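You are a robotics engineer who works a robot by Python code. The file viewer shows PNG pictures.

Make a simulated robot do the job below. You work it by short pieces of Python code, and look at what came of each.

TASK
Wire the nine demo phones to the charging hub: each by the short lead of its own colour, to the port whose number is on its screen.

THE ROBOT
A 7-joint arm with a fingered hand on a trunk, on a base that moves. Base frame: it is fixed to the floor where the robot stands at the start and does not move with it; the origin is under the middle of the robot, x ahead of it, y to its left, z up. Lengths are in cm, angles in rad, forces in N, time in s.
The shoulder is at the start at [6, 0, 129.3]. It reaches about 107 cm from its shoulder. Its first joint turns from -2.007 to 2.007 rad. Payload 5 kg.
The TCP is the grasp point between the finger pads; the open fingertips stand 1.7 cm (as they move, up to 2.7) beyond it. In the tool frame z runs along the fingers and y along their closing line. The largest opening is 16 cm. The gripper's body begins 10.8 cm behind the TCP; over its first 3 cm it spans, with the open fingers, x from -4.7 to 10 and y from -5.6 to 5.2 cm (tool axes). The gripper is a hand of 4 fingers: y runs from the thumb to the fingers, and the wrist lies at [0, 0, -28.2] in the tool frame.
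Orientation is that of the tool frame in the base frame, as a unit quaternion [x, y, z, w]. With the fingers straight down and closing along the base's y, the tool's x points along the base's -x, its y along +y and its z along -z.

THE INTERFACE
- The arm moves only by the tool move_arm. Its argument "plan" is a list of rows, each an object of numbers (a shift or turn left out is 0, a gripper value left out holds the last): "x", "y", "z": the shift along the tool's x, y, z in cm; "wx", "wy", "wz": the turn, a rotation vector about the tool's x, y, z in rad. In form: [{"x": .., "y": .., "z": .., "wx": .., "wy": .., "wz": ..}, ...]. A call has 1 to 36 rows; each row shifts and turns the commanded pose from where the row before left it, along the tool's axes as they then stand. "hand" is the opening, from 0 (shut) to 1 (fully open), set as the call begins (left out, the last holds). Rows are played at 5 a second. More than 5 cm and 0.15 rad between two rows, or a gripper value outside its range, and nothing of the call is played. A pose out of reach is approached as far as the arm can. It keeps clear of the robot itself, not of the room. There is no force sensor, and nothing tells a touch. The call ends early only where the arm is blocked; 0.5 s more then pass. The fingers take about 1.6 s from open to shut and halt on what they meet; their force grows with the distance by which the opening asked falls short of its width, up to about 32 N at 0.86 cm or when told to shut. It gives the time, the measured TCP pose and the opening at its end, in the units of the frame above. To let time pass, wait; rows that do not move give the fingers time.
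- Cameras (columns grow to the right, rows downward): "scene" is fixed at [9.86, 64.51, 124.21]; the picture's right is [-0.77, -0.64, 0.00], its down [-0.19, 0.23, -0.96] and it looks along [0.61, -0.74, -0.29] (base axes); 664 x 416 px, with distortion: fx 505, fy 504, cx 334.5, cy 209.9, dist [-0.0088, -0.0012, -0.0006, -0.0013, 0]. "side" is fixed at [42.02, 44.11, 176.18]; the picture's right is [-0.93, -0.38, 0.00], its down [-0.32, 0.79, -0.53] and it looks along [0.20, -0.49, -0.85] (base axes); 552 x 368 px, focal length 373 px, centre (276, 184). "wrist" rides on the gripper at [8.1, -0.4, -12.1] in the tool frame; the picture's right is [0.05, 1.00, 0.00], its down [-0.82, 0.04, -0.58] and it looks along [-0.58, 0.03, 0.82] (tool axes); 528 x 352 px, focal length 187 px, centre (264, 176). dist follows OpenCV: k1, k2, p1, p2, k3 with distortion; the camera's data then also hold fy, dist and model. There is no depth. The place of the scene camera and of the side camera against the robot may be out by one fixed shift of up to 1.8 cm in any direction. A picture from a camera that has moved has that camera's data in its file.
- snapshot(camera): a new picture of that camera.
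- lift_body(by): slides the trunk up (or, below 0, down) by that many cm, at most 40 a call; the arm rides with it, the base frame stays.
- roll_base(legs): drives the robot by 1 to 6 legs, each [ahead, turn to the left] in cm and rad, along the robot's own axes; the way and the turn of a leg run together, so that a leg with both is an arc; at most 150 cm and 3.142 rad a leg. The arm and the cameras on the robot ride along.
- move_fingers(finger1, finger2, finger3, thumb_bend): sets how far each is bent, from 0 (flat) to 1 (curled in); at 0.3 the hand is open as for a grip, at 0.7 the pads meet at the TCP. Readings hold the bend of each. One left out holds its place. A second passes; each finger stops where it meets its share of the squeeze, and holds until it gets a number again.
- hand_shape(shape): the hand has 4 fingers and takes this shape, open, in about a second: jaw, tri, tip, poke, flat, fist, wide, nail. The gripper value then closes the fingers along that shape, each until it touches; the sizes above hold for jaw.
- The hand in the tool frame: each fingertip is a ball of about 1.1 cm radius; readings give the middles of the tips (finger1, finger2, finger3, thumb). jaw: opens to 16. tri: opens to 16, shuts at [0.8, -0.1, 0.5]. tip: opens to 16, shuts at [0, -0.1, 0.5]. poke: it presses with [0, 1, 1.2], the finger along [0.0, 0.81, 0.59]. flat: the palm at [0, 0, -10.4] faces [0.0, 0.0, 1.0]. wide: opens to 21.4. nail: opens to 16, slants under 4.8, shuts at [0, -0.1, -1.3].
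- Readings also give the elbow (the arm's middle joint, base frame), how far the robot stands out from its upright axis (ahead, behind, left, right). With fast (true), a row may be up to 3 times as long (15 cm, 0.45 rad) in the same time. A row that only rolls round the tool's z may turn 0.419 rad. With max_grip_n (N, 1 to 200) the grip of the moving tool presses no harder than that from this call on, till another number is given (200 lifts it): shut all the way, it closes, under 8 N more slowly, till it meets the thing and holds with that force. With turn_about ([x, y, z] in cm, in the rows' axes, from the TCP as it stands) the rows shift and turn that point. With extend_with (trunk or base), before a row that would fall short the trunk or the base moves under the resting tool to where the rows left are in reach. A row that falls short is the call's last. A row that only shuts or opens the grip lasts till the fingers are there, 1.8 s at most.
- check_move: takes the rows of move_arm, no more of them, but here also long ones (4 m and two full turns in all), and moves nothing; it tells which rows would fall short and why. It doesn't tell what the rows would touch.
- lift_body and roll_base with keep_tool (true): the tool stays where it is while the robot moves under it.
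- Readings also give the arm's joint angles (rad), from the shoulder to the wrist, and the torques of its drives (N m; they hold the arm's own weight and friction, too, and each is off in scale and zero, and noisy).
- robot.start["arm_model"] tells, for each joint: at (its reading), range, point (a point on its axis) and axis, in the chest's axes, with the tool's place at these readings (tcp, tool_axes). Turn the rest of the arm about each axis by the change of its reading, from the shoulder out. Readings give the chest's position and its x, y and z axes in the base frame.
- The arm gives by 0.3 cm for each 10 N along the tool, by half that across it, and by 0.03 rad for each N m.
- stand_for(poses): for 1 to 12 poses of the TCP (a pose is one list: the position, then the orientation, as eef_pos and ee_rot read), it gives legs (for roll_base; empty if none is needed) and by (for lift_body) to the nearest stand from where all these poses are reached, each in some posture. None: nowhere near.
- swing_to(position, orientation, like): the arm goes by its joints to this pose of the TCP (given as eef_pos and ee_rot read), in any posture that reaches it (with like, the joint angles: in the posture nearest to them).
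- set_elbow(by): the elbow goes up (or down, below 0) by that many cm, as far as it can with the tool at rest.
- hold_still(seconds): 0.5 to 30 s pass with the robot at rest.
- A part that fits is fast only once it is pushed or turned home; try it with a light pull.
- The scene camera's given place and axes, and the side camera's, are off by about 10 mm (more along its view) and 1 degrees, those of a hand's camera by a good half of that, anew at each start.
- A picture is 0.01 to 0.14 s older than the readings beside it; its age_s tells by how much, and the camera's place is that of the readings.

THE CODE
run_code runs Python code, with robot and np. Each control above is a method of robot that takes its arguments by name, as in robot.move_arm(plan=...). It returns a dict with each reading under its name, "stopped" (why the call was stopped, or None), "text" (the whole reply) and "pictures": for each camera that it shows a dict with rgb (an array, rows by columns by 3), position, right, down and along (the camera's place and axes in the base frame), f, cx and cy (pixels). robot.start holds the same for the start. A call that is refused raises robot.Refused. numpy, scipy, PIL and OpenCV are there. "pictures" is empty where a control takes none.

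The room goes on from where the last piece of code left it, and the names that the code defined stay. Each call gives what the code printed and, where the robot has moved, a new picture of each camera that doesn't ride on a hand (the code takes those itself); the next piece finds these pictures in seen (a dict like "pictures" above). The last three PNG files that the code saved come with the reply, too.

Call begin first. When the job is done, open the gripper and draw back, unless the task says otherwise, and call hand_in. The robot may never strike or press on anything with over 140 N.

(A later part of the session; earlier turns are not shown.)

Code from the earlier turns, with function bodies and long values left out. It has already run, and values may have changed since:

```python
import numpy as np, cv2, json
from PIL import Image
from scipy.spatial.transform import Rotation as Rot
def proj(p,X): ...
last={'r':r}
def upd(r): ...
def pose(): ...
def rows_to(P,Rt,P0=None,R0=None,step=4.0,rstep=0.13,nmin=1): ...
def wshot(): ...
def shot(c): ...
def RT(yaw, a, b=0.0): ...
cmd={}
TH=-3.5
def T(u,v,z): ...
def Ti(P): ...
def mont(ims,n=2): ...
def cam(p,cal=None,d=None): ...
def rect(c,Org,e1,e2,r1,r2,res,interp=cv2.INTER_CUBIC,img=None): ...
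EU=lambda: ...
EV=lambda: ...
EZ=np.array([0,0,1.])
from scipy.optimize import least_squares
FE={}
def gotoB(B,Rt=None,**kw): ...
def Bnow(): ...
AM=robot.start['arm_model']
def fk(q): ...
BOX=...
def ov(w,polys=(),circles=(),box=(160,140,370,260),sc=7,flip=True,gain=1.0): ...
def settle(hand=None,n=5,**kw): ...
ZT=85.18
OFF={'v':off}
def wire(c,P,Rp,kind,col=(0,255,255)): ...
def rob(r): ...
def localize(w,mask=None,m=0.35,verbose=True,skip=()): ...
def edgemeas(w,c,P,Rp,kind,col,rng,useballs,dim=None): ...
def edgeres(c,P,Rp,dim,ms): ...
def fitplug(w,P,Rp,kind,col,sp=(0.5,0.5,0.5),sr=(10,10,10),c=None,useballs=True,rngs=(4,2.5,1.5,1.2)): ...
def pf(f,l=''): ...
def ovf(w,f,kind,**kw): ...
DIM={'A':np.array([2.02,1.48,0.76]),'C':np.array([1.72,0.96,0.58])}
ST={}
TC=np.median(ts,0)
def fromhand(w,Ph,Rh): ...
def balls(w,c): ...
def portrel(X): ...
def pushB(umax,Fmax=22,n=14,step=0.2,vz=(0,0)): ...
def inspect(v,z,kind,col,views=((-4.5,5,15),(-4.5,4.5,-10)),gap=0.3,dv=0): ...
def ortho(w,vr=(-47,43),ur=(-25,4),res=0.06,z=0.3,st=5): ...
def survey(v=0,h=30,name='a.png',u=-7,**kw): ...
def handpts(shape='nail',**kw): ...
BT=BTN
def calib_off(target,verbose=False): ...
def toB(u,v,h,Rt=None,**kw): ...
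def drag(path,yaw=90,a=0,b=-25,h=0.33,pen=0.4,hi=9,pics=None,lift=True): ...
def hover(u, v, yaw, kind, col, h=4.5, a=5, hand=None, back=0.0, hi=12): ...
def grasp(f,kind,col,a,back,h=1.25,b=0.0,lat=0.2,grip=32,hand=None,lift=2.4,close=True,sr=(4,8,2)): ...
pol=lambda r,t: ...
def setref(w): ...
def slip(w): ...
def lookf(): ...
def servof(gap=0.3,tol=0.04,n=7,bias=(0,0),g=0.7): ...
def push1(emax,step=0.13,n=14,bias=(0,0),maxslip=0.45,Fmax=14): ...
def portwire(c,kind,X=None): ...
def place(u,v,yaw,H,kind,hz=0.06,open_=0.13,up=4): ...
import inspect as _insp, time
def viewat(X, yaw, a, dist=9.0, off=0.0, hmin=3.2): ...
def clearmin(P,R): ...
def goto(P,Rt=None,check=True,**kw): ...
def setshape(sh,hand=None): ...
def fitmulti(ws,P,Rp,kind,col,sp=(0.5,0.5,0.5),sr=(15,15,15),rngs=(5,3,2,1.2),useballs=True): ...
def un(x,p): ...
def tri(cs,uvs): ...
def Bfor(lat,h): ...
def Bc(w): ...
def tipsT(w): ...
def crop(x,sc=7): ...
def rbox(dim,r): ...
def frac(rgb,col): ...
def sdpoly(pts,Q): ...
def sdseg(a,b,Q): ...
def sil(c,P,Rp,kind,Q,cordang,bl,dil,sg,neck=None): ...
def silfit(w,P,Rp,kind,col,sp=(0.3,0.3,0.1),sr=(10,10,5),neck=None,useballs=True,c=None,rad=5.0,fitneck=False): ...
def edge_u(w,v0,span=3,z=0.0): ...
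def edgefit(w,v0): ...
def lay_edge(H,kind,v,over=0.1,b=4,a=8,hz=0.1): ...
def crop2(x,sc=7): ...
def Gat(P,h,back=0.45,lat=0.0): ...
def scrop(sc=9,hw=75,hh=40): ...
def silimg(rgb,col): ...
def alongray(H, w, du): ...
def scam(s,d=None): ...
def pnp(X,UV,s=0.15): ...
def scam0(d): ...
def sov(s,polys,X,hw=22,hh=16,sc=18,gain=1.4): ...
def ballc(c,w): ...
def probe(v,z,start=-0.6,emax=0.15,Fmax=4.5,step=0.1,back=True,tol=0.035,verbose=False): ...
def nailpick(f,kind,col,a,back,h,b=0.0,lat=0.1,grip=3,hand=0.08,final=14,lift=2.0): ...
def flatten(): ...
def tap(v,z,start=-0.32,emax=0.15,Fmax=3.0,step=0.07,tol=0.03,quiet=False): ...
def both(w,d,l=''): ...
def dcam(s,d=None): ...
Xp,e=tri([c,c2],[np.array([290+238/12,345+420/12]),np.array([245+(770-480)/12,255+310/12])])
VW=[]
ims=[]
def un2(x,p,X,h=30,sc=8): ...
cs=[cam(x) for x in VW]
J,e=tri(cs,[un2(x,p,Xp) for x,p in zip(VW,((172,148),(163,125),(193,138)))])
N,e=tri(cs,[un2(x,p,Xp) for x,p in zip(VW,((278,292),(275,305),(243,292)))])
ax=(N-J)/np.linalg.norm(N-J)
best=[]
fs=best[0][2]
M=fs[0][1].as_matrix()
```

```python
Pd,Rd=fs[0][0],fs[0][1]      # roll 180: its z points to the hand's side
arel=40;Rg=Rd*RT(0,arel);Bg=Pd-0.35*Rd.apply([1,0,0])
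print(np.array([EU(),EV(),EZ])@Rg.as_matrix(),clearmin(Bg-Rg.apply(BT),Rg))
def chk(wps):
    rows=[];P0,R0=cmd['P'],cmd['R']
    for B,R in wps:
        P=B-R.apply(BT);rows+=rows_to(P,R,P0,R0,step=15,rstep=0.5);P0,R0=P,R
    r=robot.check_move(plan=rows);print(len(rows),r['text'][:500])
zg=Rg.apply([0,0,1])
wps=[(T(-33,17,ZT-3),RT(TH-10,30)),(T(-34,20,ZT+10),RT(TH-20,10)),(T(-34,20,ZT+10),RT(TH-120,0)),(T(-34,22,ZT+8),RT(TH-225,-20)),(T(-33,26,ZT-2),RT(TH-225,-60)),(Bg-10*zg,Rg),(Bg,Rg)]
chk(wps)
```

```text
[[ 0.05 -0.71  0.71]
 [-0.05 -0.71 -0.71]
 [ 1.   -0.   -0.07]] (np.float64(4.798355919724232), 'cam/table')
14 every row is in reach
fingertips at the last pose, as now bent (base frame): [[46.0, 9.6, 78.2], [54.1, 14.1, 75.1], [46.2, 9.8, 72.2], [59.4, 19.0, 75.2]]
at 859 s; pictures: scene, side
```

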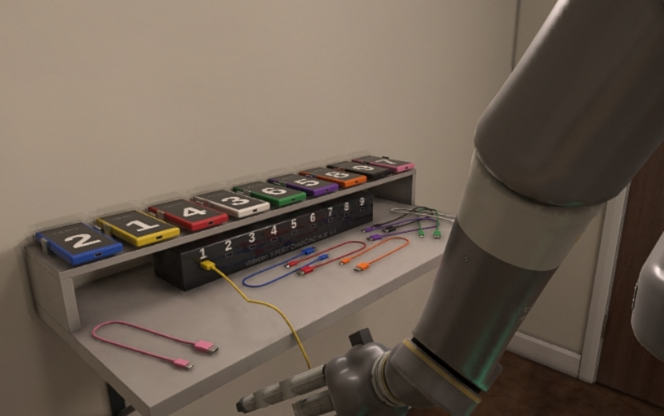

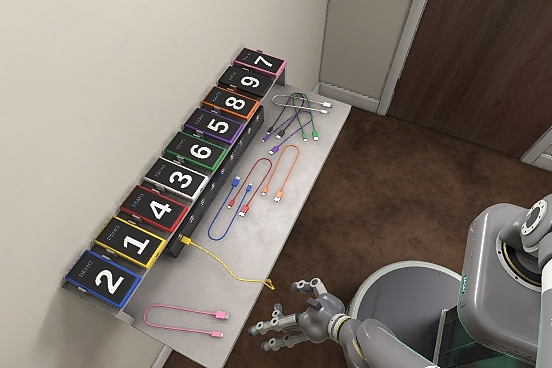

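```python
for B,R in wps[:2]: gotoB(B,R)
toB(-15,25,28,RT(TH,50));R=RT(TH,70)
def camto(X,R,**kw): return goto(np.array(X)-R.apply(TC),R,**kw)
camto(ST['port']-9*EU()+3*EZ,R);camto(ST['port']-4.2*EU()+0.9*EZ,R,step=1.5,pad=2);w=wshot();localize(w);wp=w
c=cam(w);print(Ti(c['position'])-Ti(ST['port']),proj(c,ST['port']))
im,a_,b_=rect(c,ST['port'],-EV(),-EZ,(-1.2,1.2),(-0.9,0.9),0.003)
im=np.uint8(255*(im/255.)**0.55)
for k in np.arange(-1.2,1.21,0.1): cv2.line(im,(int((k+1.2)/0.003),0),(int((k+1.2)/0.003),12 if abs(k)>0.01 else 30),(0,255,255),1)
for k in np.arange(-0.9,0.91,0.1): cv2.line(im,(0,int((k+0.9)/0.003)),(12 if abs(k)>0.01 else 30,int((k+0.9)/0.003)),(0,255,255),1)
Image.fromarray(im).save('a.png');Image.fromarray(w['rgb'][::-1,::-1]).resize((1056,704),Image.LANCZOS).save('b.png')
```

```text
loc ['Pyellow'] rms 0.00 d [-0.04 -0.06 -0.12] [-0.    0.01 -0.01]
[-4.22  0.04  1.31] [259.45  56.15]
at 867 s; pictures: scene, side, a.png, b.png
```

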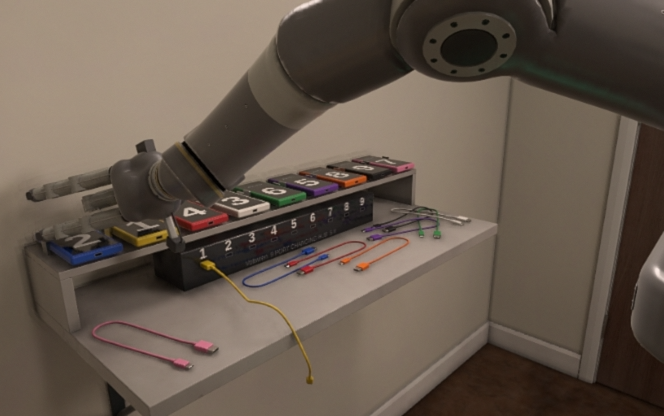

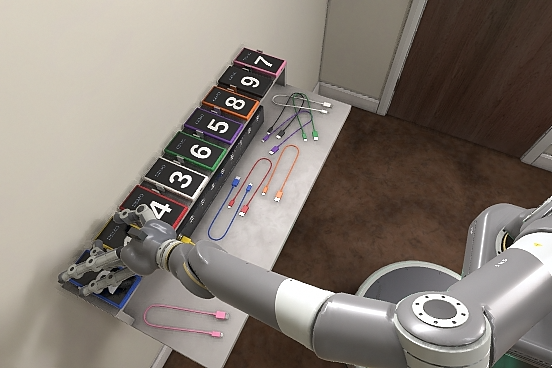

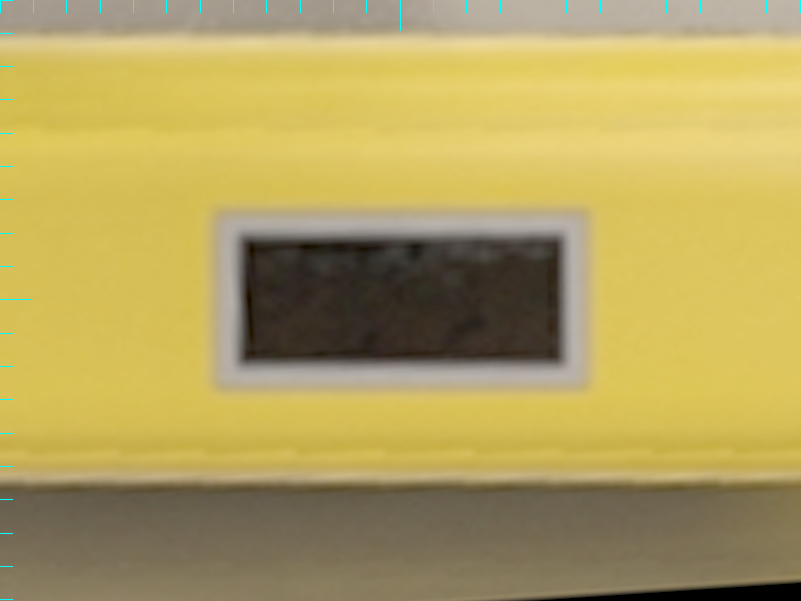

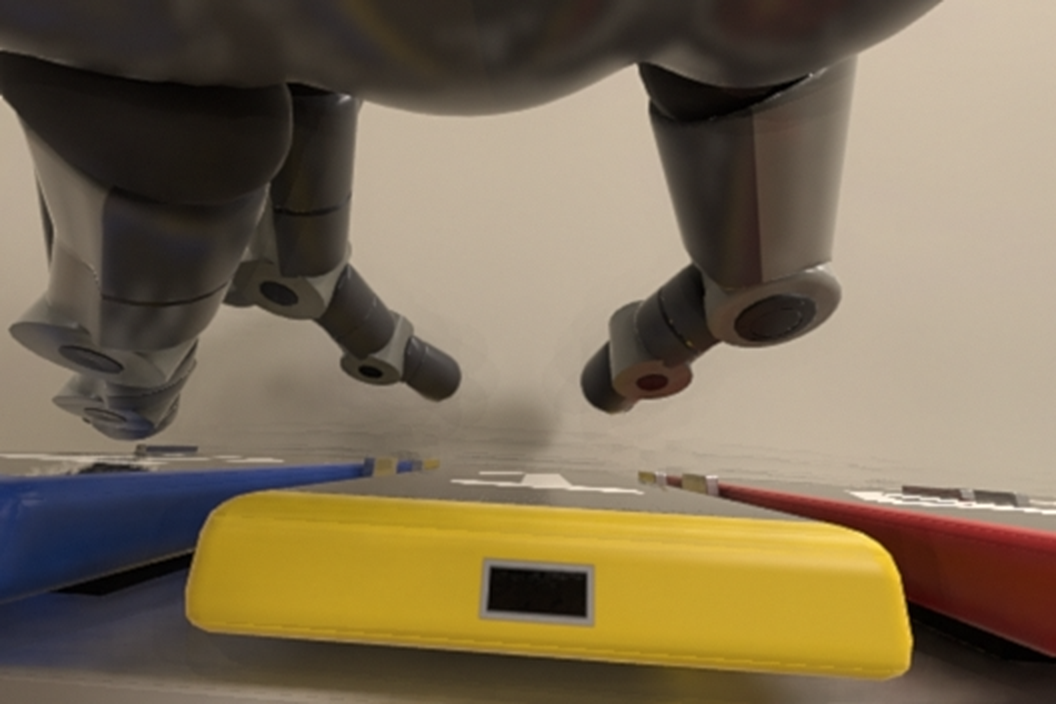

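```python
camto(ST['port']-10*EU()+4*EZ,R,step=2);toB(-18,23,26,RT(TH,45));settle(0.16)
for B,R in wps[1:-1]:
    gotoB(B,R);print(last['r']['joint angles'])
gotoB(Bg-6*zg,Rg,step=2,pad=2);w=wshot();print(localize(w),last['r']['joint angles'])
g=fitplug(w,Pd,Rd,'C','yellow',sp=(0.2,0.4,0.4),sr=(8,4,4),rngs=(5,3,2,1.2));pf(g)
Image.fromarray(np.hstack([cv2.resize(np.ascontiguousarray(w['rgb'][::-1,::-1]),(720,480)),ovf(w,g,'C',hw=24,hh=24,sc=10)])).save('a.png')
```

```text
[-1.677, 0.538, -1.204, 2.225, 0.375, 0.789, -1.264]
[-1.648, 0.925, -1.454, 2.142, 0.672, 1.349, -0.134]
[-1.719, 0.693, -1.115, 2.138, 0.206, 0.799, 2.609]
at [-33.48  24.29  88.69] err [-0.25 -1.97  5.26] rot err(deg) [14.61 12.28 -0.18] q [-1.869, 1.101, -1.101, 2.028, 0.169, 0.808, 2.899]
[-1.869, 1.101, -1.101, 2.028, 0.169, 0.808, 2.899]
at [-33.15  23.82  86.86] err [-5.01  1.72 11.35] rot err(deg) [30.69 26.66  0.08] q [-1.866, 1.175, -1.065, 2.0, 0.12, 0.799, 2.995]
[-1.866, 1.175, -1.065, 2.0, 0.12, 0.799, 2.995]
at [-31.01  21.99  84.21] err [-5.63  2.75  8.97] rot err(deg) [30.85 26.8  -0.07] q [-1.826, 1.264, -1.07, 2.004, 0.276, 0.735, 2.899]
no features
0 [-1.826, 1.264, -1.07, 2.004, 0.276, 0.735, 2.899]
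 [-20.46  14.89  74.51] [ -44.94  -53.94 -179.88] rms 9 n 3 dx [0. 0. 0. 0. 0. 0.]
at 889 s; pictures: scene, side, a.png
```

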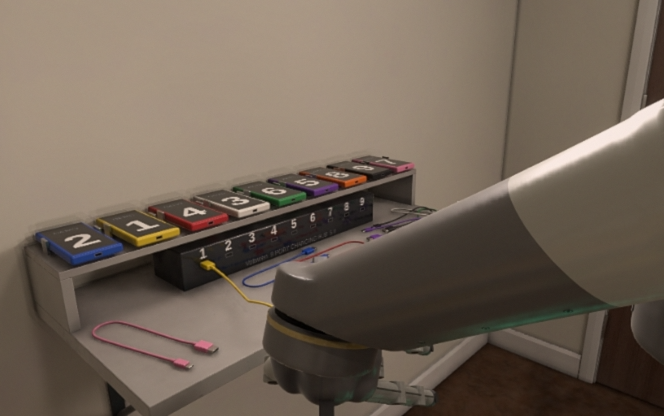

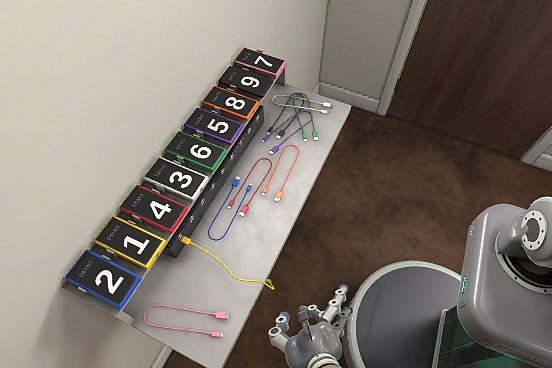

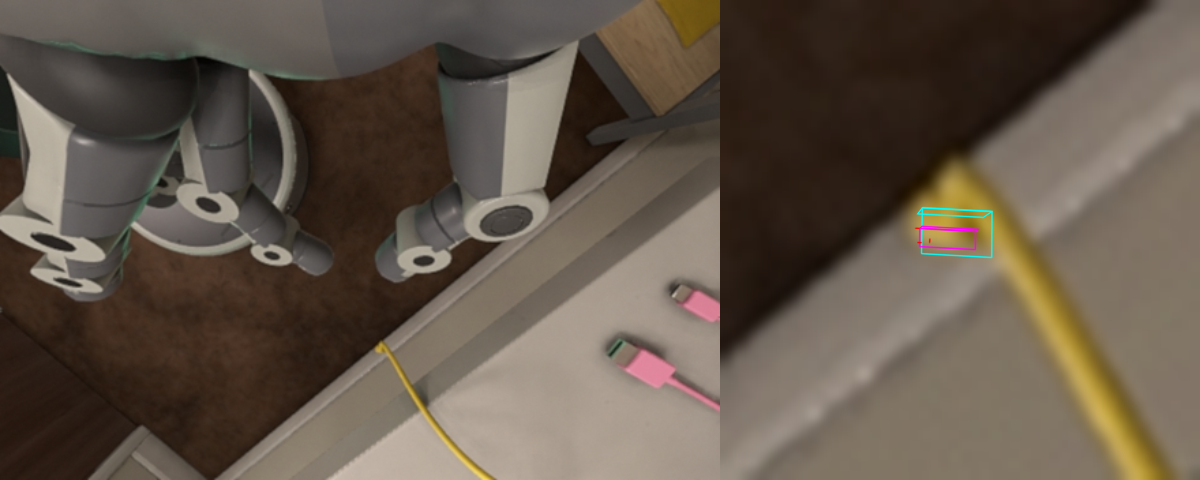

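```python
print(last['r']['text'][:500])
cmd['P'],cmd['R']=pose();OFF['v']=np.zeros(3)
_goto1=goto
def goto(P,Rt=None,**kw):
    r=_goto1(P,Rt,**kw);p,R=pose()
    if np.linalg.norm(p-cmd['P']-OFF['v'])>1.8 or (R*cmd['R'].inv()).magnitude()>0.12:
        cmd['P'],cmd['R']=p,R;OFF['v']=np.zeros(3);raise RuntimeError('fell short: '+r['text'][:200])
    return r
RG=np.array(AM['range'])
def ik(P,R,q0,wq=0.02):
    C=np.array(last['r']['chest position']);A=np.array(last['r']['chest axes'])
    Pc=A@(np.array(P)-C);Rc=Rot.from_matrix(A)*R
    def f(q):
        p,Rr,_,_=fk(q);return np.concatenate([p-Pc,20*(Rr*Rc.inv()).as_rotvec(),wq*(q-q0),0.1*((q-RG.mean(1))/(RG[:,1]-RG[:,0])*2)**3])
    so=least_squares(f,np.clip(q0,RG[:,0]+0.02,RG[:,1]-0.02),bounds=(RG[:,0],RG[:,1]),max_nfev=60);return so.x,np.linalg.norm(so.fun[:6])
rng=np.random.default_rng(0);sol=[]
for i in range(14):
    q,e=ik(Bg-Rg.apply(BT),Rg,rng.uniform(RG[:,0],RG[:,1])*0.7+[0,0.2,0,0.4,0,0,0])
    if e<0.1: print(q.round(2),'elbow',(fk(q)[2][3]+last['r']['chest position']).round(0))
```

```text
clock: 889.5
eef_pos: [46.69, 23.84, 84.21]
ee_rot: [0.84, -0.382, 0.351, 0.156]
gripper_width: 2.5
shape: tip
bend: [0.02, 0.64, 0.02, 0.64]
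fingertips: [[3.07, 12.38, -1.52], [0.09, 2.21, 0.61], [-2.98, 12.38, -1.41], [-0.03, -2.44, 0.45]]
joint angles: [-1.826, 1.264, -1.07, 2.004, 0.276, 0.735, 2.899]
joint torques: [1.88, -22.03, -11.51, -1.26, -0.75, -0.37, -0.13]
elbow: [0.15, 37.0, 125.14]
joints allow a turn about the tool's z of: [0.175, -6.283]
trunk travel left (down, up): [-76.2, 22
[-1.9   2.39 -1.39  1.5   0.45  1.29  2.94] elbow [ 1. 26. 86.]
[-1.03  1.49 -0.19  1.5  -1.73  1.64 -2.26] elbow [ 27.  33. 114.]
[-1.12  1.51 -0.28  1.5  -1.59  1.54 -2.25] elbow [ 24.  34. 114.]
[-1.89  2.36 -1.36  1.5   0.41  1.25  2.98] elbow [ 1. 27. 87.]
[-0.94  1.48 -0.08  1.5   2.35 -1.76  1.94] elbow [ 29.  31. 115.]
[-1.16  1.52 -0.33  1.5  -1.52  1.49 -2.26] elbow [ 23.  35. 113.]
[-1.16  1.52 -0.33  1.5  -1.51  1.49 -2.26] elbow [ 23.  35. 113.]
[-1.17  1.53 -0.34  1.5  -1.5   1.48 -2.26] elbow [ 22.  35. 113.]
[-1.32  1.6  -0.52  1.5  -1.22  1.31 -2.3 ] elbow [ 18.  37. 111.]
[-0.94  1.48 -0.07  1.5   2.34 -1.77  1.94] elbow [ 29.  31. 115.]
[-0.94  1.48 -0.08  1.5   2.35 -1.76  1.94] elbow [ 29.  31. 115.]
[-0.89  1.48 -0.02  1.5   2.32 -1.83  1.98] elbow [ 31.  30. 115.]
[-0.85  1.48  0.03  1.5   2.3  -1.89  2.02] elbow [ 32.  29. 115.]
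at 889 s; pictures: none, as the robot has not moved
```

```python
for B,R in wps[3:0:-1]: gotoB(B,R)
gotoB(T(-34,20,ZT+12),RT(TH+30,10));q0=np.array(last['r']['joint angles']);print(q0)
def jpath(q0,q1,n=8):
    C=np.array(last['r']['chest position']);A=np.array(last['r']['chest axes']);out=[]
    for t in np.arange(1,n+1)/n:
        p,Rr,_,_=fk(q0+(q1-q0)*t);out.append((C+A.T@p,Rot.from_matrix(A.T)*Rr))
    return out
Bpre=Bg-11*zg+[0,0,4];q1,e=ik(Bpre-Rg.apply(BT),Rg,np.array([-1.1,1.3,-0.3,1.6,-1.6,1.5,-2.26]));print(q1,e)
JP=jpath(q0,q1)
for P,R in JP: print((Ti(P)-[0,0,ZT]).round(1),clearmin(P,R))
```

```text
[-0.56  0.16 -0.01  2.28 -0.19  0.62 -1.62]
[-1.26  1.39 -0.21  1.52 -1.55  1.72 -2.4 ] 0.00031366282581848064
[-34.9  19.7   8.4] (9, '')
[-35.1  19.    5. ] (9, '')
[-34.6  18.    2.1] (9, '')
[-33.5  17.4  -0.2] (np.float64(8.58253348865523), 'thumb/table')
[-32.   17.4  -1.9] (np.float64(6.639957775194797), 'thumb/table')
[-30.4  18.4  -3.3] (np.float64(5.729980571794306), 'thumb/table')
[-29.2  20.3  -4.4] (np.float64(5.861173045156632), 'thumb/table')
[-28.7  23.1  -5.6] (np.float64(6.5745216049968995), 'thumb/table')
at 899 s; pictures: scene, side
```

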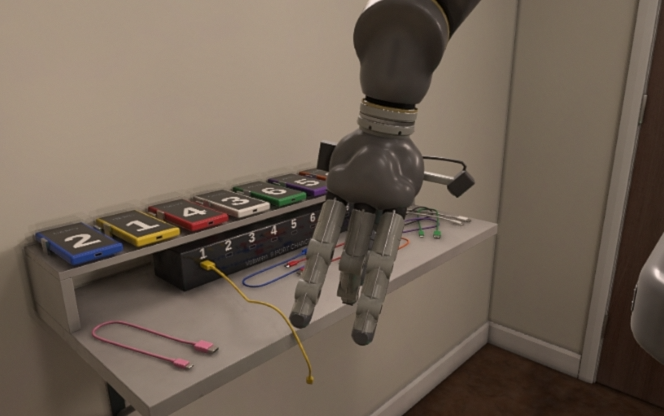

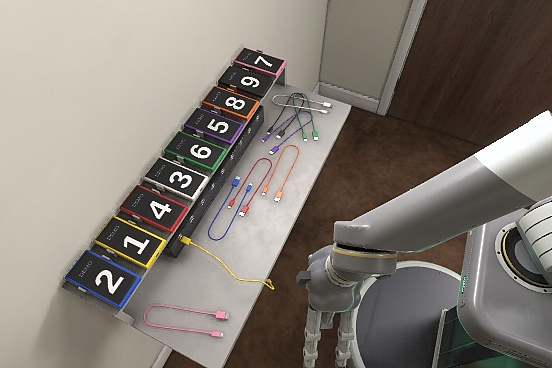

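```python
for P,R in JP: goto(P-2*EU(),R)
gotoB(Bg-9*zg,Rg,step=2);gotoB(Bg-5*zg,Rg,step=2,pad=2);w=wshot();print(localize(w),last['r']['joint angles'])
g=fitplug(w,Pd,Rd,'C','yellow',sp=(0.2,0.4,0.4),sr=(8,4,4),rngs=(5,3,2,1.2));pf(g)
Image.fromarray(np.hstack([cv2.resize(np.ascontiguousarray(w['rgb'][::-1,::-1]),(720,480)),ovf(w,g,'C',hw=24,hh=24,sc=10)])).save('a.png')
```

```text
no features
0 [-1.253, 1.531, -0.339, 1.471, -1.431, 1.536, -2.32]
 [-20.51  14.96  74.58] [ -35.65  -53.09 -176.07] rms 0.77 n 21 dx [-0.11 -0.02  0.03 -3.67  0.65 -5.55]
at 909 s; pictures: scene, side, a.png
```

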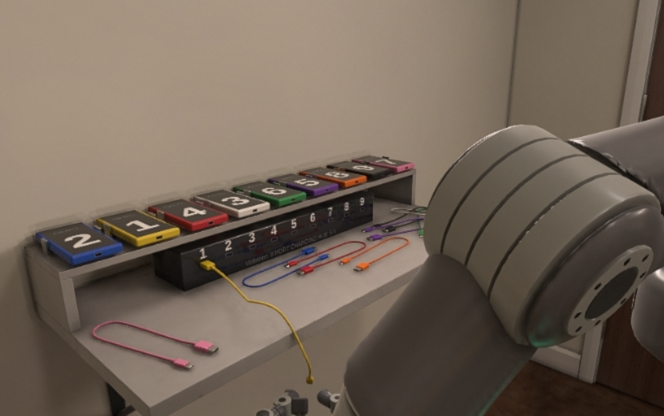

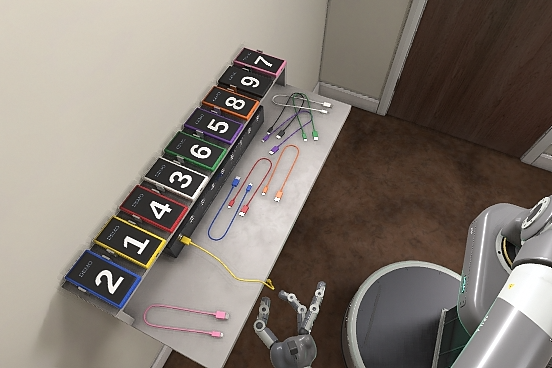

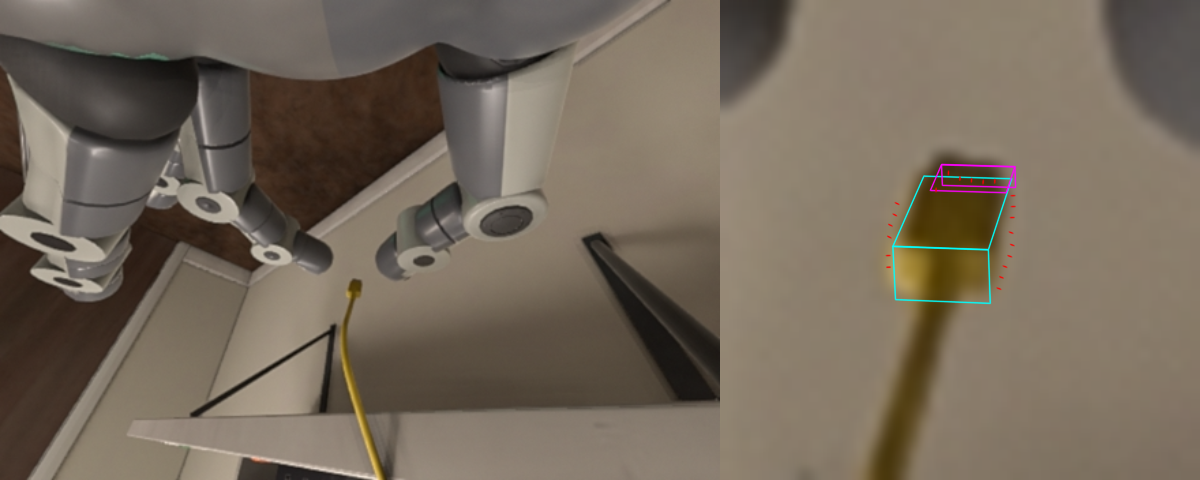

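```python
_src=_insp.getsource(edgemeas)
_src=_src.replace("def edgemeas(","def edgemeas_any(").replace("ch=ndi.spline_filter(chan(c['rgb'],col).astype(float))","ch=[ndi.spline_filter(c['rgb'][...,k].astype(float)/255) for k in range(3)]")
_src=_src.replace("pr=ndi.map_coordinates(ch,[pts[...,1],pts[...,0]],prefilter=False,mode='nearest').mean(1)","pr=np.stack([ndi.map_coordinates(h,[pts[...,1],pts[...,0]],prefilter=False,mode='nearest').mean(1) for h in ch],1)")
_src=_src.replace("g=-(pr[8:]-pr[:-8]);","g=np.linalg.norm(pr[8:]-pr[:-8],axis=1);").replace("g[k]<0.004","g[k]<0.03")
exec(_src);_em0=edgemeas
def edgemeas(w,c,P,Rp,kind,col,rng,useballs,dim=None):
    return (edgemeas_any if col=='any' else _em0)(w,c,P,Rp,kind,col,rng,useballs,dim)
def fitmulti(ws,P,Rp,kind,col,sp=(0.5,0.5,0.5),sr=(15,15,15),rngs=(5,3,2,1.2),useballs=True,st=None):
    cs=[cam(x) for x in ws];n=len(ws);P0,R0=np.array(P,float),Rp;x=np.zeros(6+3*n)
    st=st or [0.03 if np.any(x_.get('d',0)) else 0.12 for x_ in ws]
    sig=np.concatenate([sp,np.radians(sr),np.repeat(st,3)])
    get=lambda x,i:(P0+R0.apply(x[:3])+x[6+3*i:9+3*i],R0*Rot.from_rotvec(x[3:6]))
    for rng in rngs:
        M=[edgemeas(w_,c,*get(x,i),kind,col,rng,useballs) for i,(w_,c) in enumerate(zip(ws,cs))]
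        res=lambda x:np.concatenate([edgeres(c,*get(x,i),DIM[kind],ms) for i,(c,ms) in enumerate(zip(cs,M)) if len(ms)])
        x=least_squares(lambda y:np.concatenate([rob(res(y*sig)/0.3)*0.5,y]),x/sig).x*sig
    e=res(x)
    return [(*get(x,i),dict(rms=round(float(np.sqrt((e**2).mean())),2),n=len(ms),ms=ms,dx=np.concatenate([x[:3],np.degrees(x[3:6])]))) for i,ms in enumerate(M)]
fs=fitmulti(VW+[w],Pd,Rd*Rot.from_euler('x',8,degrees=True),'C','any',sp=(0.3,0.3,0.3),sr=(10,5,5),rngs=(3,2,1.5,1.2))
for f in fs: pf(f)
Image.fromarray(mont([ovf(x,f,'C',hw=20,hh=22,sc=10,gain=1.3) for x,f in zip(VW+[w],fs)],4)).save('a.png')
```

```text
[-20.44  14.81  74.47] [ -43.52  -55.01 -173.4 ] rms 0.27 n 24 dx [ 0.07  0.03 -0.03 -2.68 -1.17 -0.68]
 [-20.45  14.83  74.47] [ -43.52  -55.01 -173.4 ] rms 0.27 n 27 dx [ 0.07  0.03 -0.03 -2.68 -1.17 -0.68]
 [-20.42  14.84  74.57] [ -43.52  -55.01 -173.4 ] rms 0.27 n 27 dx [ 0.07  0.03 -0.03 -2.68 -1.17 -0.68]
 [-20.46  14.91  74.31] [ -43.52  -55.01 -173.4 ] rms 0.27 n 25 dx [ 0.07  0.03 -0.03 -2.68 -1.17 -0.68]
at 909 s; pictures: a.png
```

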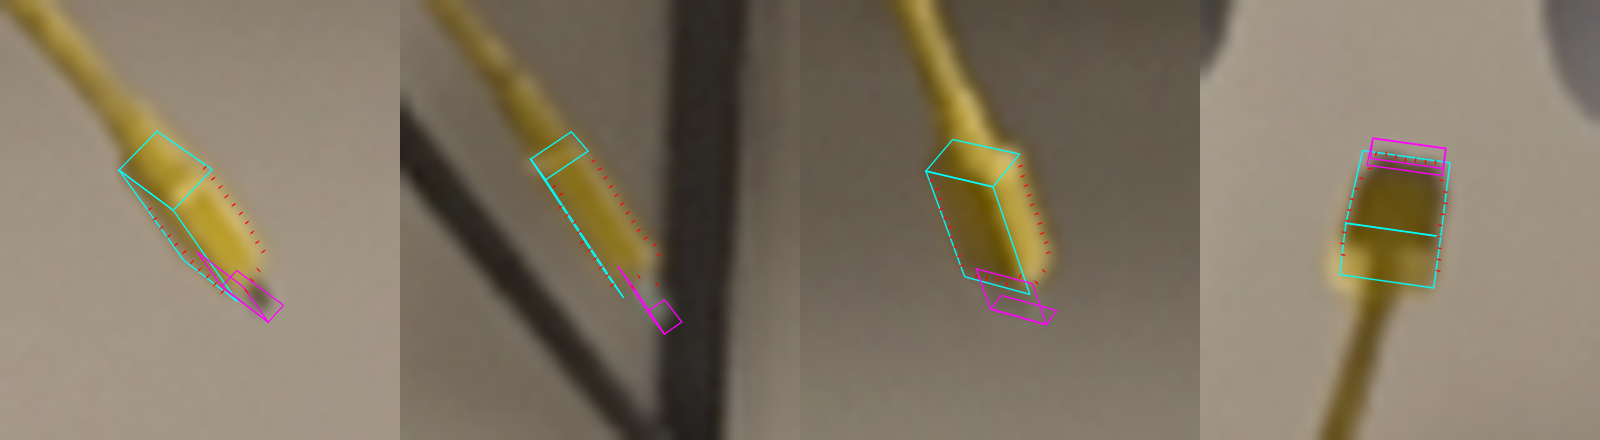

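```python
Pd=np.mean([f[0] for f in fs[:3]],0);Rd=fs[0][1];Rg=Rd*RT(0,arel);zg=Rg.apply([0,0,1]);Bg=Pd-0.35*Rd.apply([1,0,0])
Hd=(BT+RT(0,arel).inv().apply([0.35,0,0]),RT(0,arel).inv())
gotoB(Bg-2.5*zg,Rg,step=1,pad=1);gotoB(Bg-0.0*zg,Rg,step=0.6,pad=3);w=wshot();print(last['r']['fingertips'])
c=cam(w);s2=shot('side');c2=dcam(s2);u,v=np.int32(proj(c2,Pd))
Image.fromarray(np.hstack([ov(w,box=(230,150,294,200),sc=10,gain=1.4),ov(w,wire(c,*fromhand(w,*Hd),'C'),circles=[(u_,r_,(255,255,0)) for u_,r_ in balls(w,c)],box=(230,150,294,200),sc=10,gain=1.4),ov(c2,ballc(c2,w)+wire(c2,Pd,Rd,'C'),box=(u-14,v-12,u+14,v+13),sc=20,flip=False)])).save('a.png')
```

```text
[[3.07, 12.38, -1.52], [0.09, 2.21, 0.61], [-2.98, 12.38, -1.41], [-0.03, -2.44, 0.45]]
at 912 s; pictures: scene, side, a.png
```

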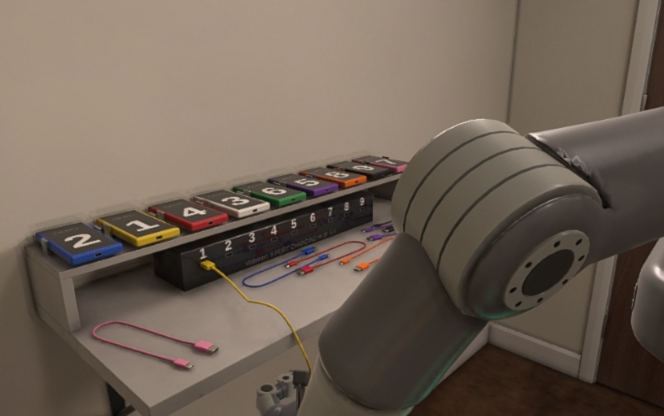

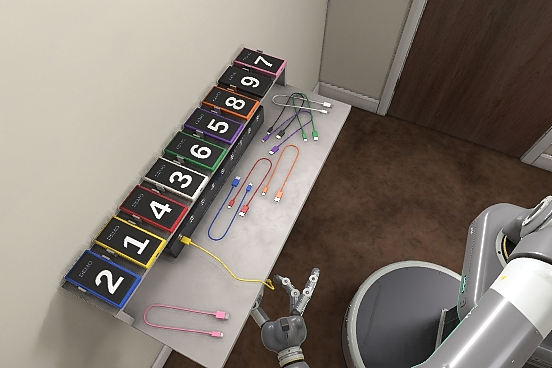

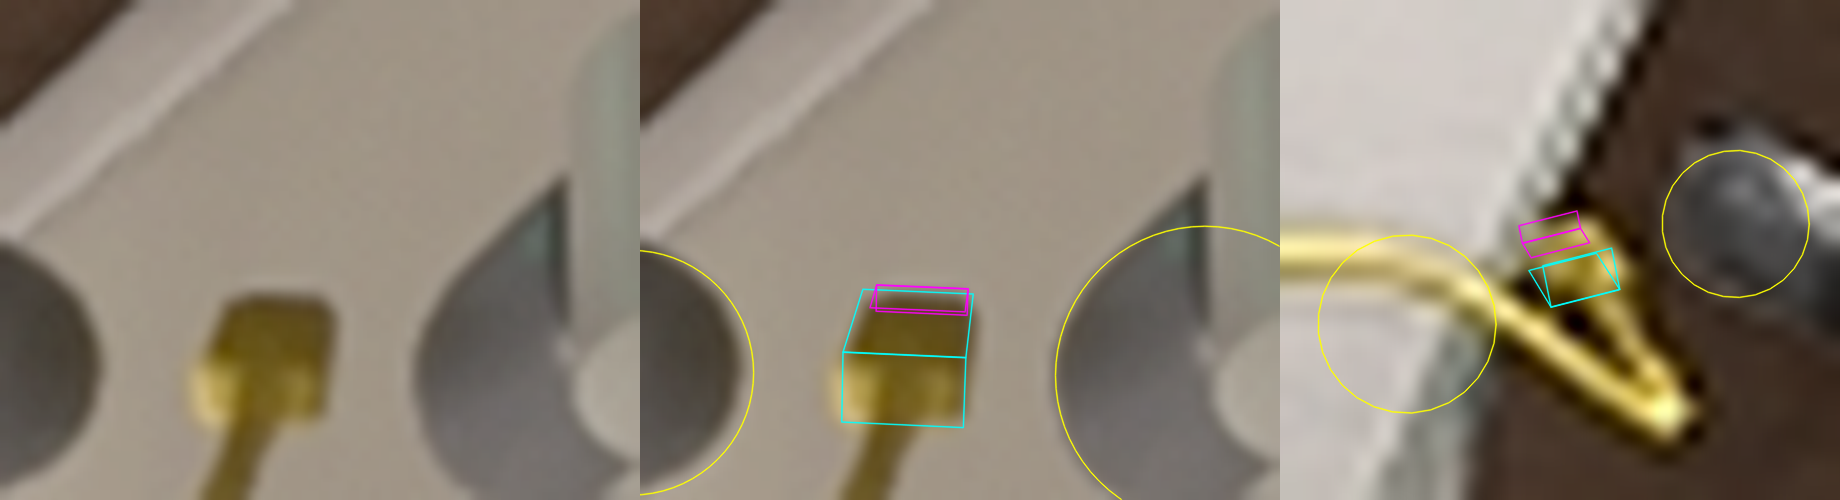

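```python
ws=[w]
for g_ in(3,8,16,32):
    r=settle(0.0,max_grip_n=g_,n=8);ws.append(wshot());print(g_,r['fingertips'],r['gripper_width'])
    if r['gripper_width']<0.2: break
r=upd(robot.hold_still(seconds=4));ws.append(wshot());print(r['fingertips'])
Image.fromarray(mont([ov(x,box=(246,146,286,186),sc=12,gain=1.5) for x in ws],3)).save('a.png')
```

```text
3 [[3.03, 11.05, -0.4], [0.01, 1.5, 0.72], [-3.03, 11.31, -0.54], [-0.06, -1.47, 0.48]] 0.52
8 [[3.02, 9.47, 0.45], [-0.07, 1.5, 0.64], [-3.04, 10.65, -0.12], [0.02, -1.34, 0.4]] 0.56
16 [[3.02, 9.47, 0.45], [0.0, 1.35, 0.57], [-3.02, 10.36, 0.19], [0.02, -1.34, 0.4]] 0.52
32 [[2.99, 9.57, 0.46], [0.0, 1.35, 0.57], [-3.04, 10.81, -0.11], [0.01, -1.32, 0.32]] 0.53
[[2.99, 9.57, 0.46], [0.0, 1.35, 0.57], [-3.04, 10.81, -0.11], [0.01, -1.32, 0.32]]
at 925 s; pictures: scene, side, a.png
```

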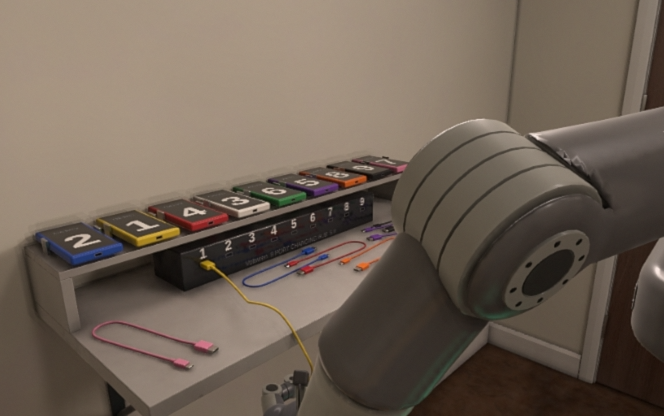

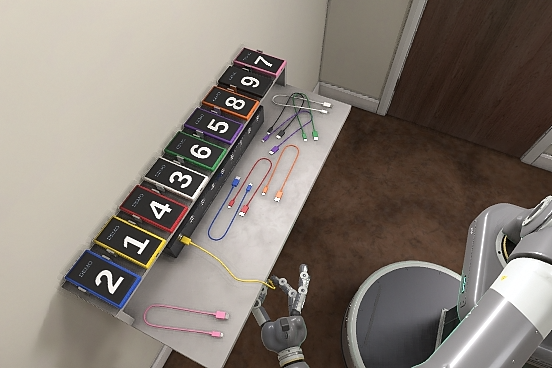

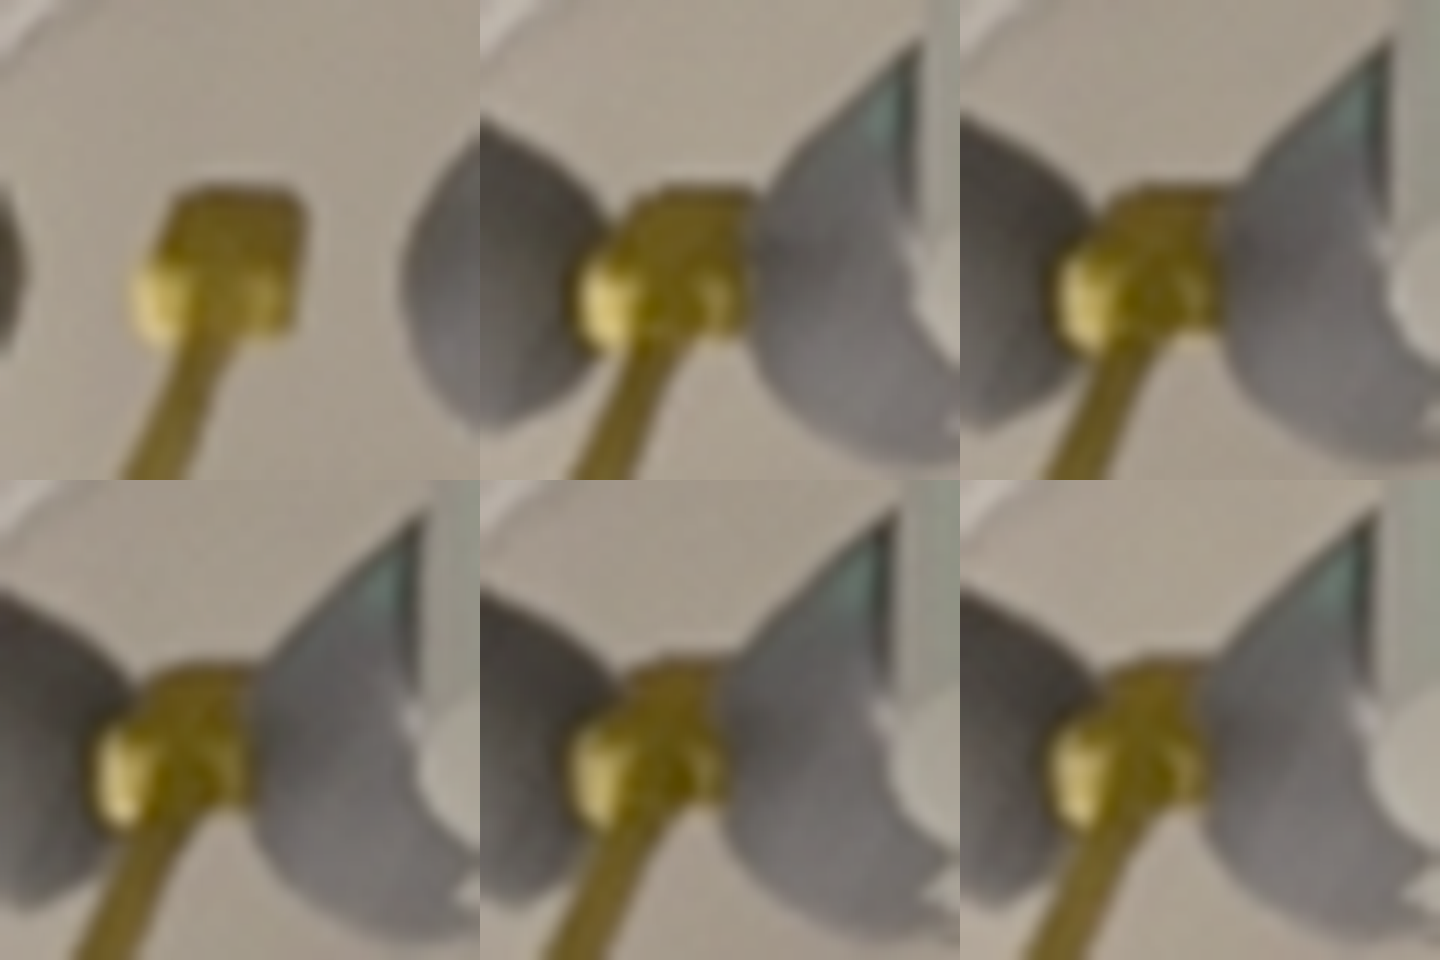

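```python
flatten();gotoB(T(-27,18,ZT-5),Rg,step=1.5);gotoB(T(-30,18,ZT+3),Rg,step=1.5);gotoB(T(-27,18,ZT+13),Rg,step=1.5)
q0=np.array(last['r']['joint angles']);Re=RT(TH,40);q1,e=ik(T(-24,19,ZT+14)-Re.apply(BT),Re,np.array([-0.9,0.5,-0.4,2.2,0,-0.3,-0.8]));print(q0,q1,e)
JP=jpath(q0,q1,10);XA=FE['HP1']['X']-2.9*EU();wp2=[]
for k,(P,R) in enumerate(JP):
    B=T(-27+0.3*(k+1),18.1,ZT+13.1);wp2.append((B,R));print((Ti(P)-[0,0,ZT]).round(1),clearmin(B-R.apply(BT),R),'A in hand',R.inv().apply(XA-B).round(0))
chk(wp2)
Image.fromarray(ov(wshot(),box=(246,146,286,186),sc=12,gain=1.5)).save('a.png')
```

```text
idle [2.98, 12.71, -1.74] [-3.01, 12.38, -1.33]
[-1.38  0.96 -0.45  1.9  -1.45  1.58 -2.44] [-1.7   0.49 -1.18  2.37 -0.23  0.03 -0.61] 0.0010489400109815576
[-27.2  16.9  13. ] (9, '') A in hand [-10. -17.  18.]
[-27.1  15.7  12.5] (9, '') A in hand [-12. -16.  18.]
[-27.2  15.   11.8] (9, '') A in hand [-13. -14.  18.]
[-27.2  14.8  11.1] (9, '') A in hand [-14. -12.  18.]
[-27.3  15.   10.6] (9, '') A in hand [-15.  -9.  19.]
[-27.1  15.6  10.4] (9, '') A in hand [-15.  -7.  19.]
[-26.8  16.5  10.6] (9, '') A in hand [-15.  -5.  20.]
[-26.2  17.6  11.3] (9, '') A in hand [-14.  -3.  20.]
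[-25.4  18.5  12.6] (9, '') A in hand [-13.  -1.  21.]
[-24.3  19.1  14.4] (9, '') A in hand [-11.   0.  21.]
10 every row is in reach
fingertips at the last pose, as now bent (base frame): [[50.5, 32.6, 98.0], [53.6, 21.1, 98.2], [55.2, 32.1, 101.7], [53.2, 18.4, 98.4]]
at 932 s; pictures: scene, side, a.png
```

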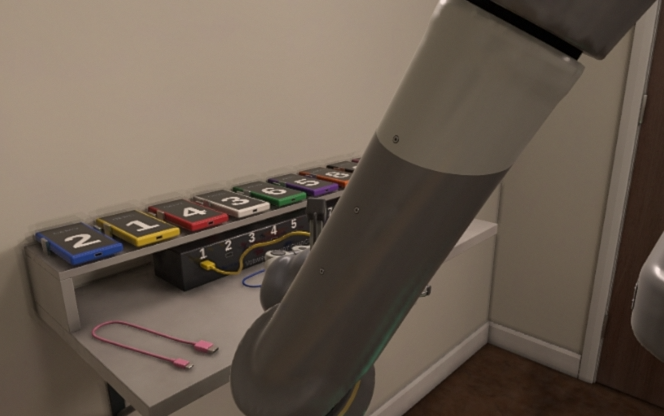

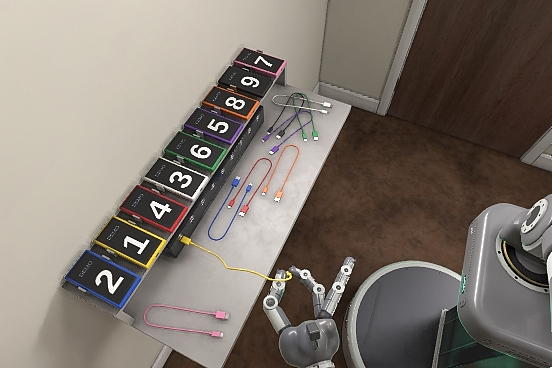

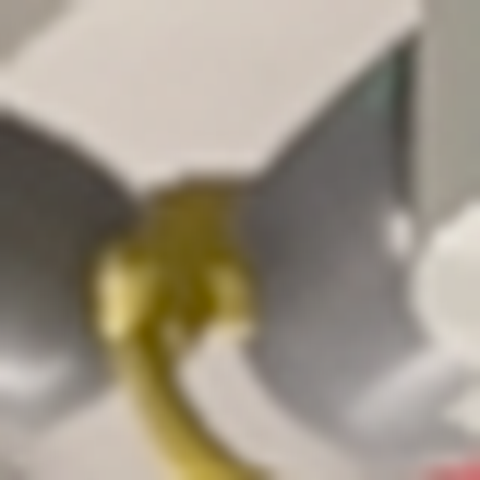

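```python
for B,R in wp2: gotoB(B,R,rstep=0.1)
toB(-14,21,12.5,Re,step=2);toB(-7,24,12.5,Re,step=2,pad=2);w=calib_off(None);print(localize(w),last['r']['joint angles'],last['r']['fingertips'])
H=Hd;P,Rq=fromhand(w,*H);c=cam(w);s=shot('scene')
Image.fromarray(np.hstack([ov(w,box=(246,146,286,186),sc=13,gain=1.4),ov(w,wire(c,P,Rq,'C'),box=(246,146,286,186),sc=13,gain=1.4),sov(s,lambda c:wire(c,P,Rq,'C')+ballc(c,w),P,hh=13,hw=20,sc=20)])).save('a.png')
```

```text
loc ['H1', 'Pblue', 'H2', 'HP2', 'Pred', 'Pwhite', 'H5', 'HP5', 'Pgreen', 'HP6'] rms 0.05 d [-0.   -0.15  0.  ] [-0.1   0.05 -0.14]
10 [-0.737, 0.571, -0.283, 1.855, -1.107, 0.304, -0.099] [[2.98, 12.71, -1.74], [0.0, 1.35, 0.57], [-3.06, 12.55, -1.5], [0.01, -1.32, 0.32]]
at 946 s; pictures: scene, side, a.png
```

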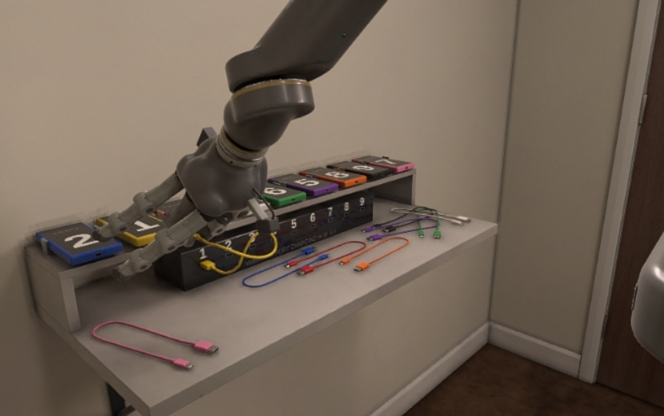

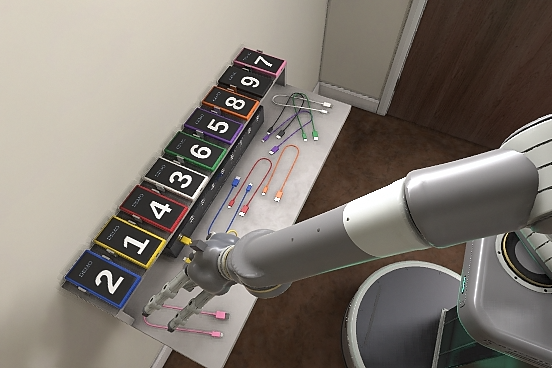

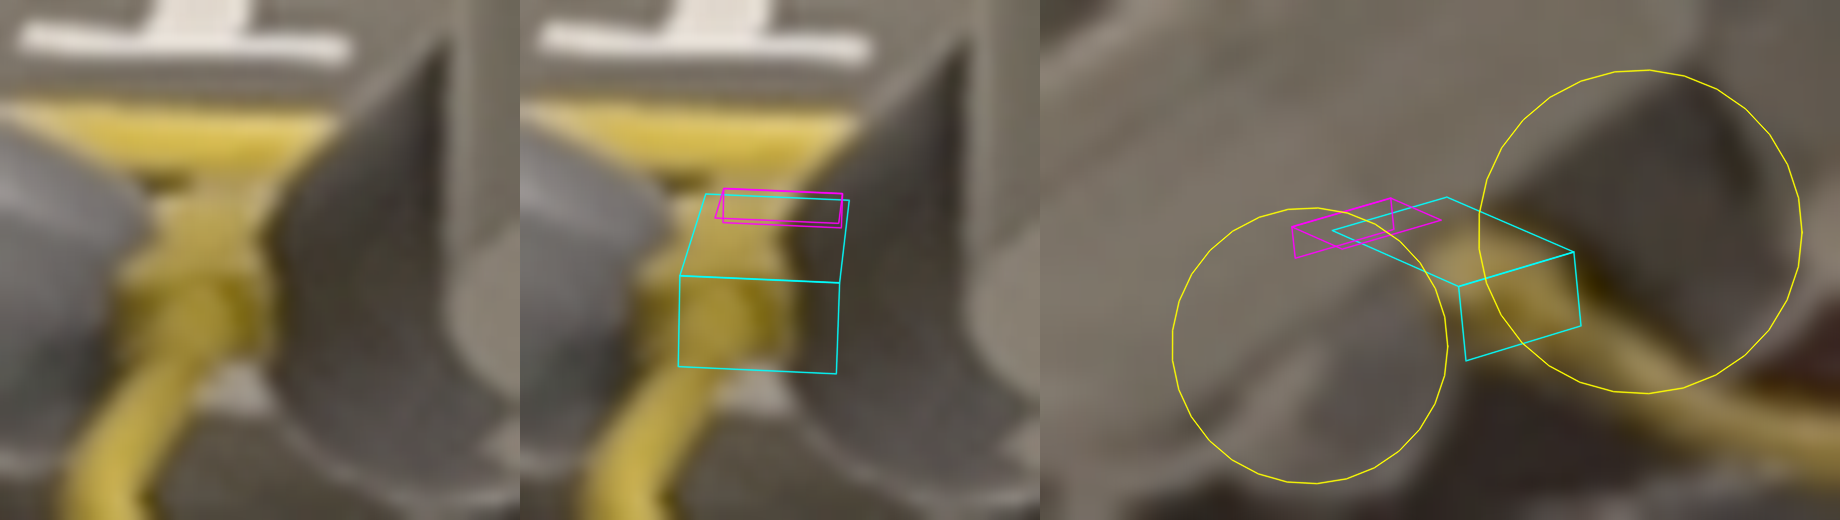

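```python
IH=[]
toB(-9,23,9,Re,step=2);toB(-10,15.7,6.3,Re,step=2,pad=2);x=wshot();print(localize(x));IH.append(x)
toB(-18,25,8,RT(TH,25),step=2,pad=2);x=wshot();print(localize(x));IH.append(x)
SV=[]
for yw,a,b,B in((62,40,0,(-22,33,17)),(55,10,0,(-22,33,17))):
    toB(*B,RT(TH+yw,a,b),step=2,pad=2);x=wshot();k=localize(x);SV.append((x,shot('scene')))
Image.fromarray(mont([ov(x,box=(246,146,286,186),sc=16,gain=1.4) for x in IH],2)).save('a.png')
Image.fromarray(mont([sov(s,lambda c:wire(c,*fromhand(x,*H),'C')+ballc(c,x),fromhand(x,*H)[0],hh=22,hw=30,sc=13) for x,s in SV],2)).save('b.png')
```

```text
loc ['H1', 'Pred', 'HP4', 'H5', 'HP5', 'Pgreen', 'H6', 'HP6', 'Ppurple', 'H7', 'HP7', 'HP8'] rms 0.09 d [ 0.01 -0.03  0.01] [0.05 0.02 0.11]
12
loc ['Pblue', 'Pyellow', 'H5', 'Pgreen', 'H6', 'Ppurple', 'H7'] rms 0.08 d [ 0.02 -0.05  0.14] [-0.15 -0.1   0.07]
7
loc ['Pblue', 'Pyellow'] rms 0.06 d [-0.01 -0.24  0.  ] [-0.08  0.   -0.11]
loc ['H1', 'Dblue', 'Pyellow', 'Dyellow'] rms 0.05 d [ 0.03 -0.23  0.06] [-0.06 -0.04 -0.11]
at 954 s; pictures: scene, side, a.png, b.png
```

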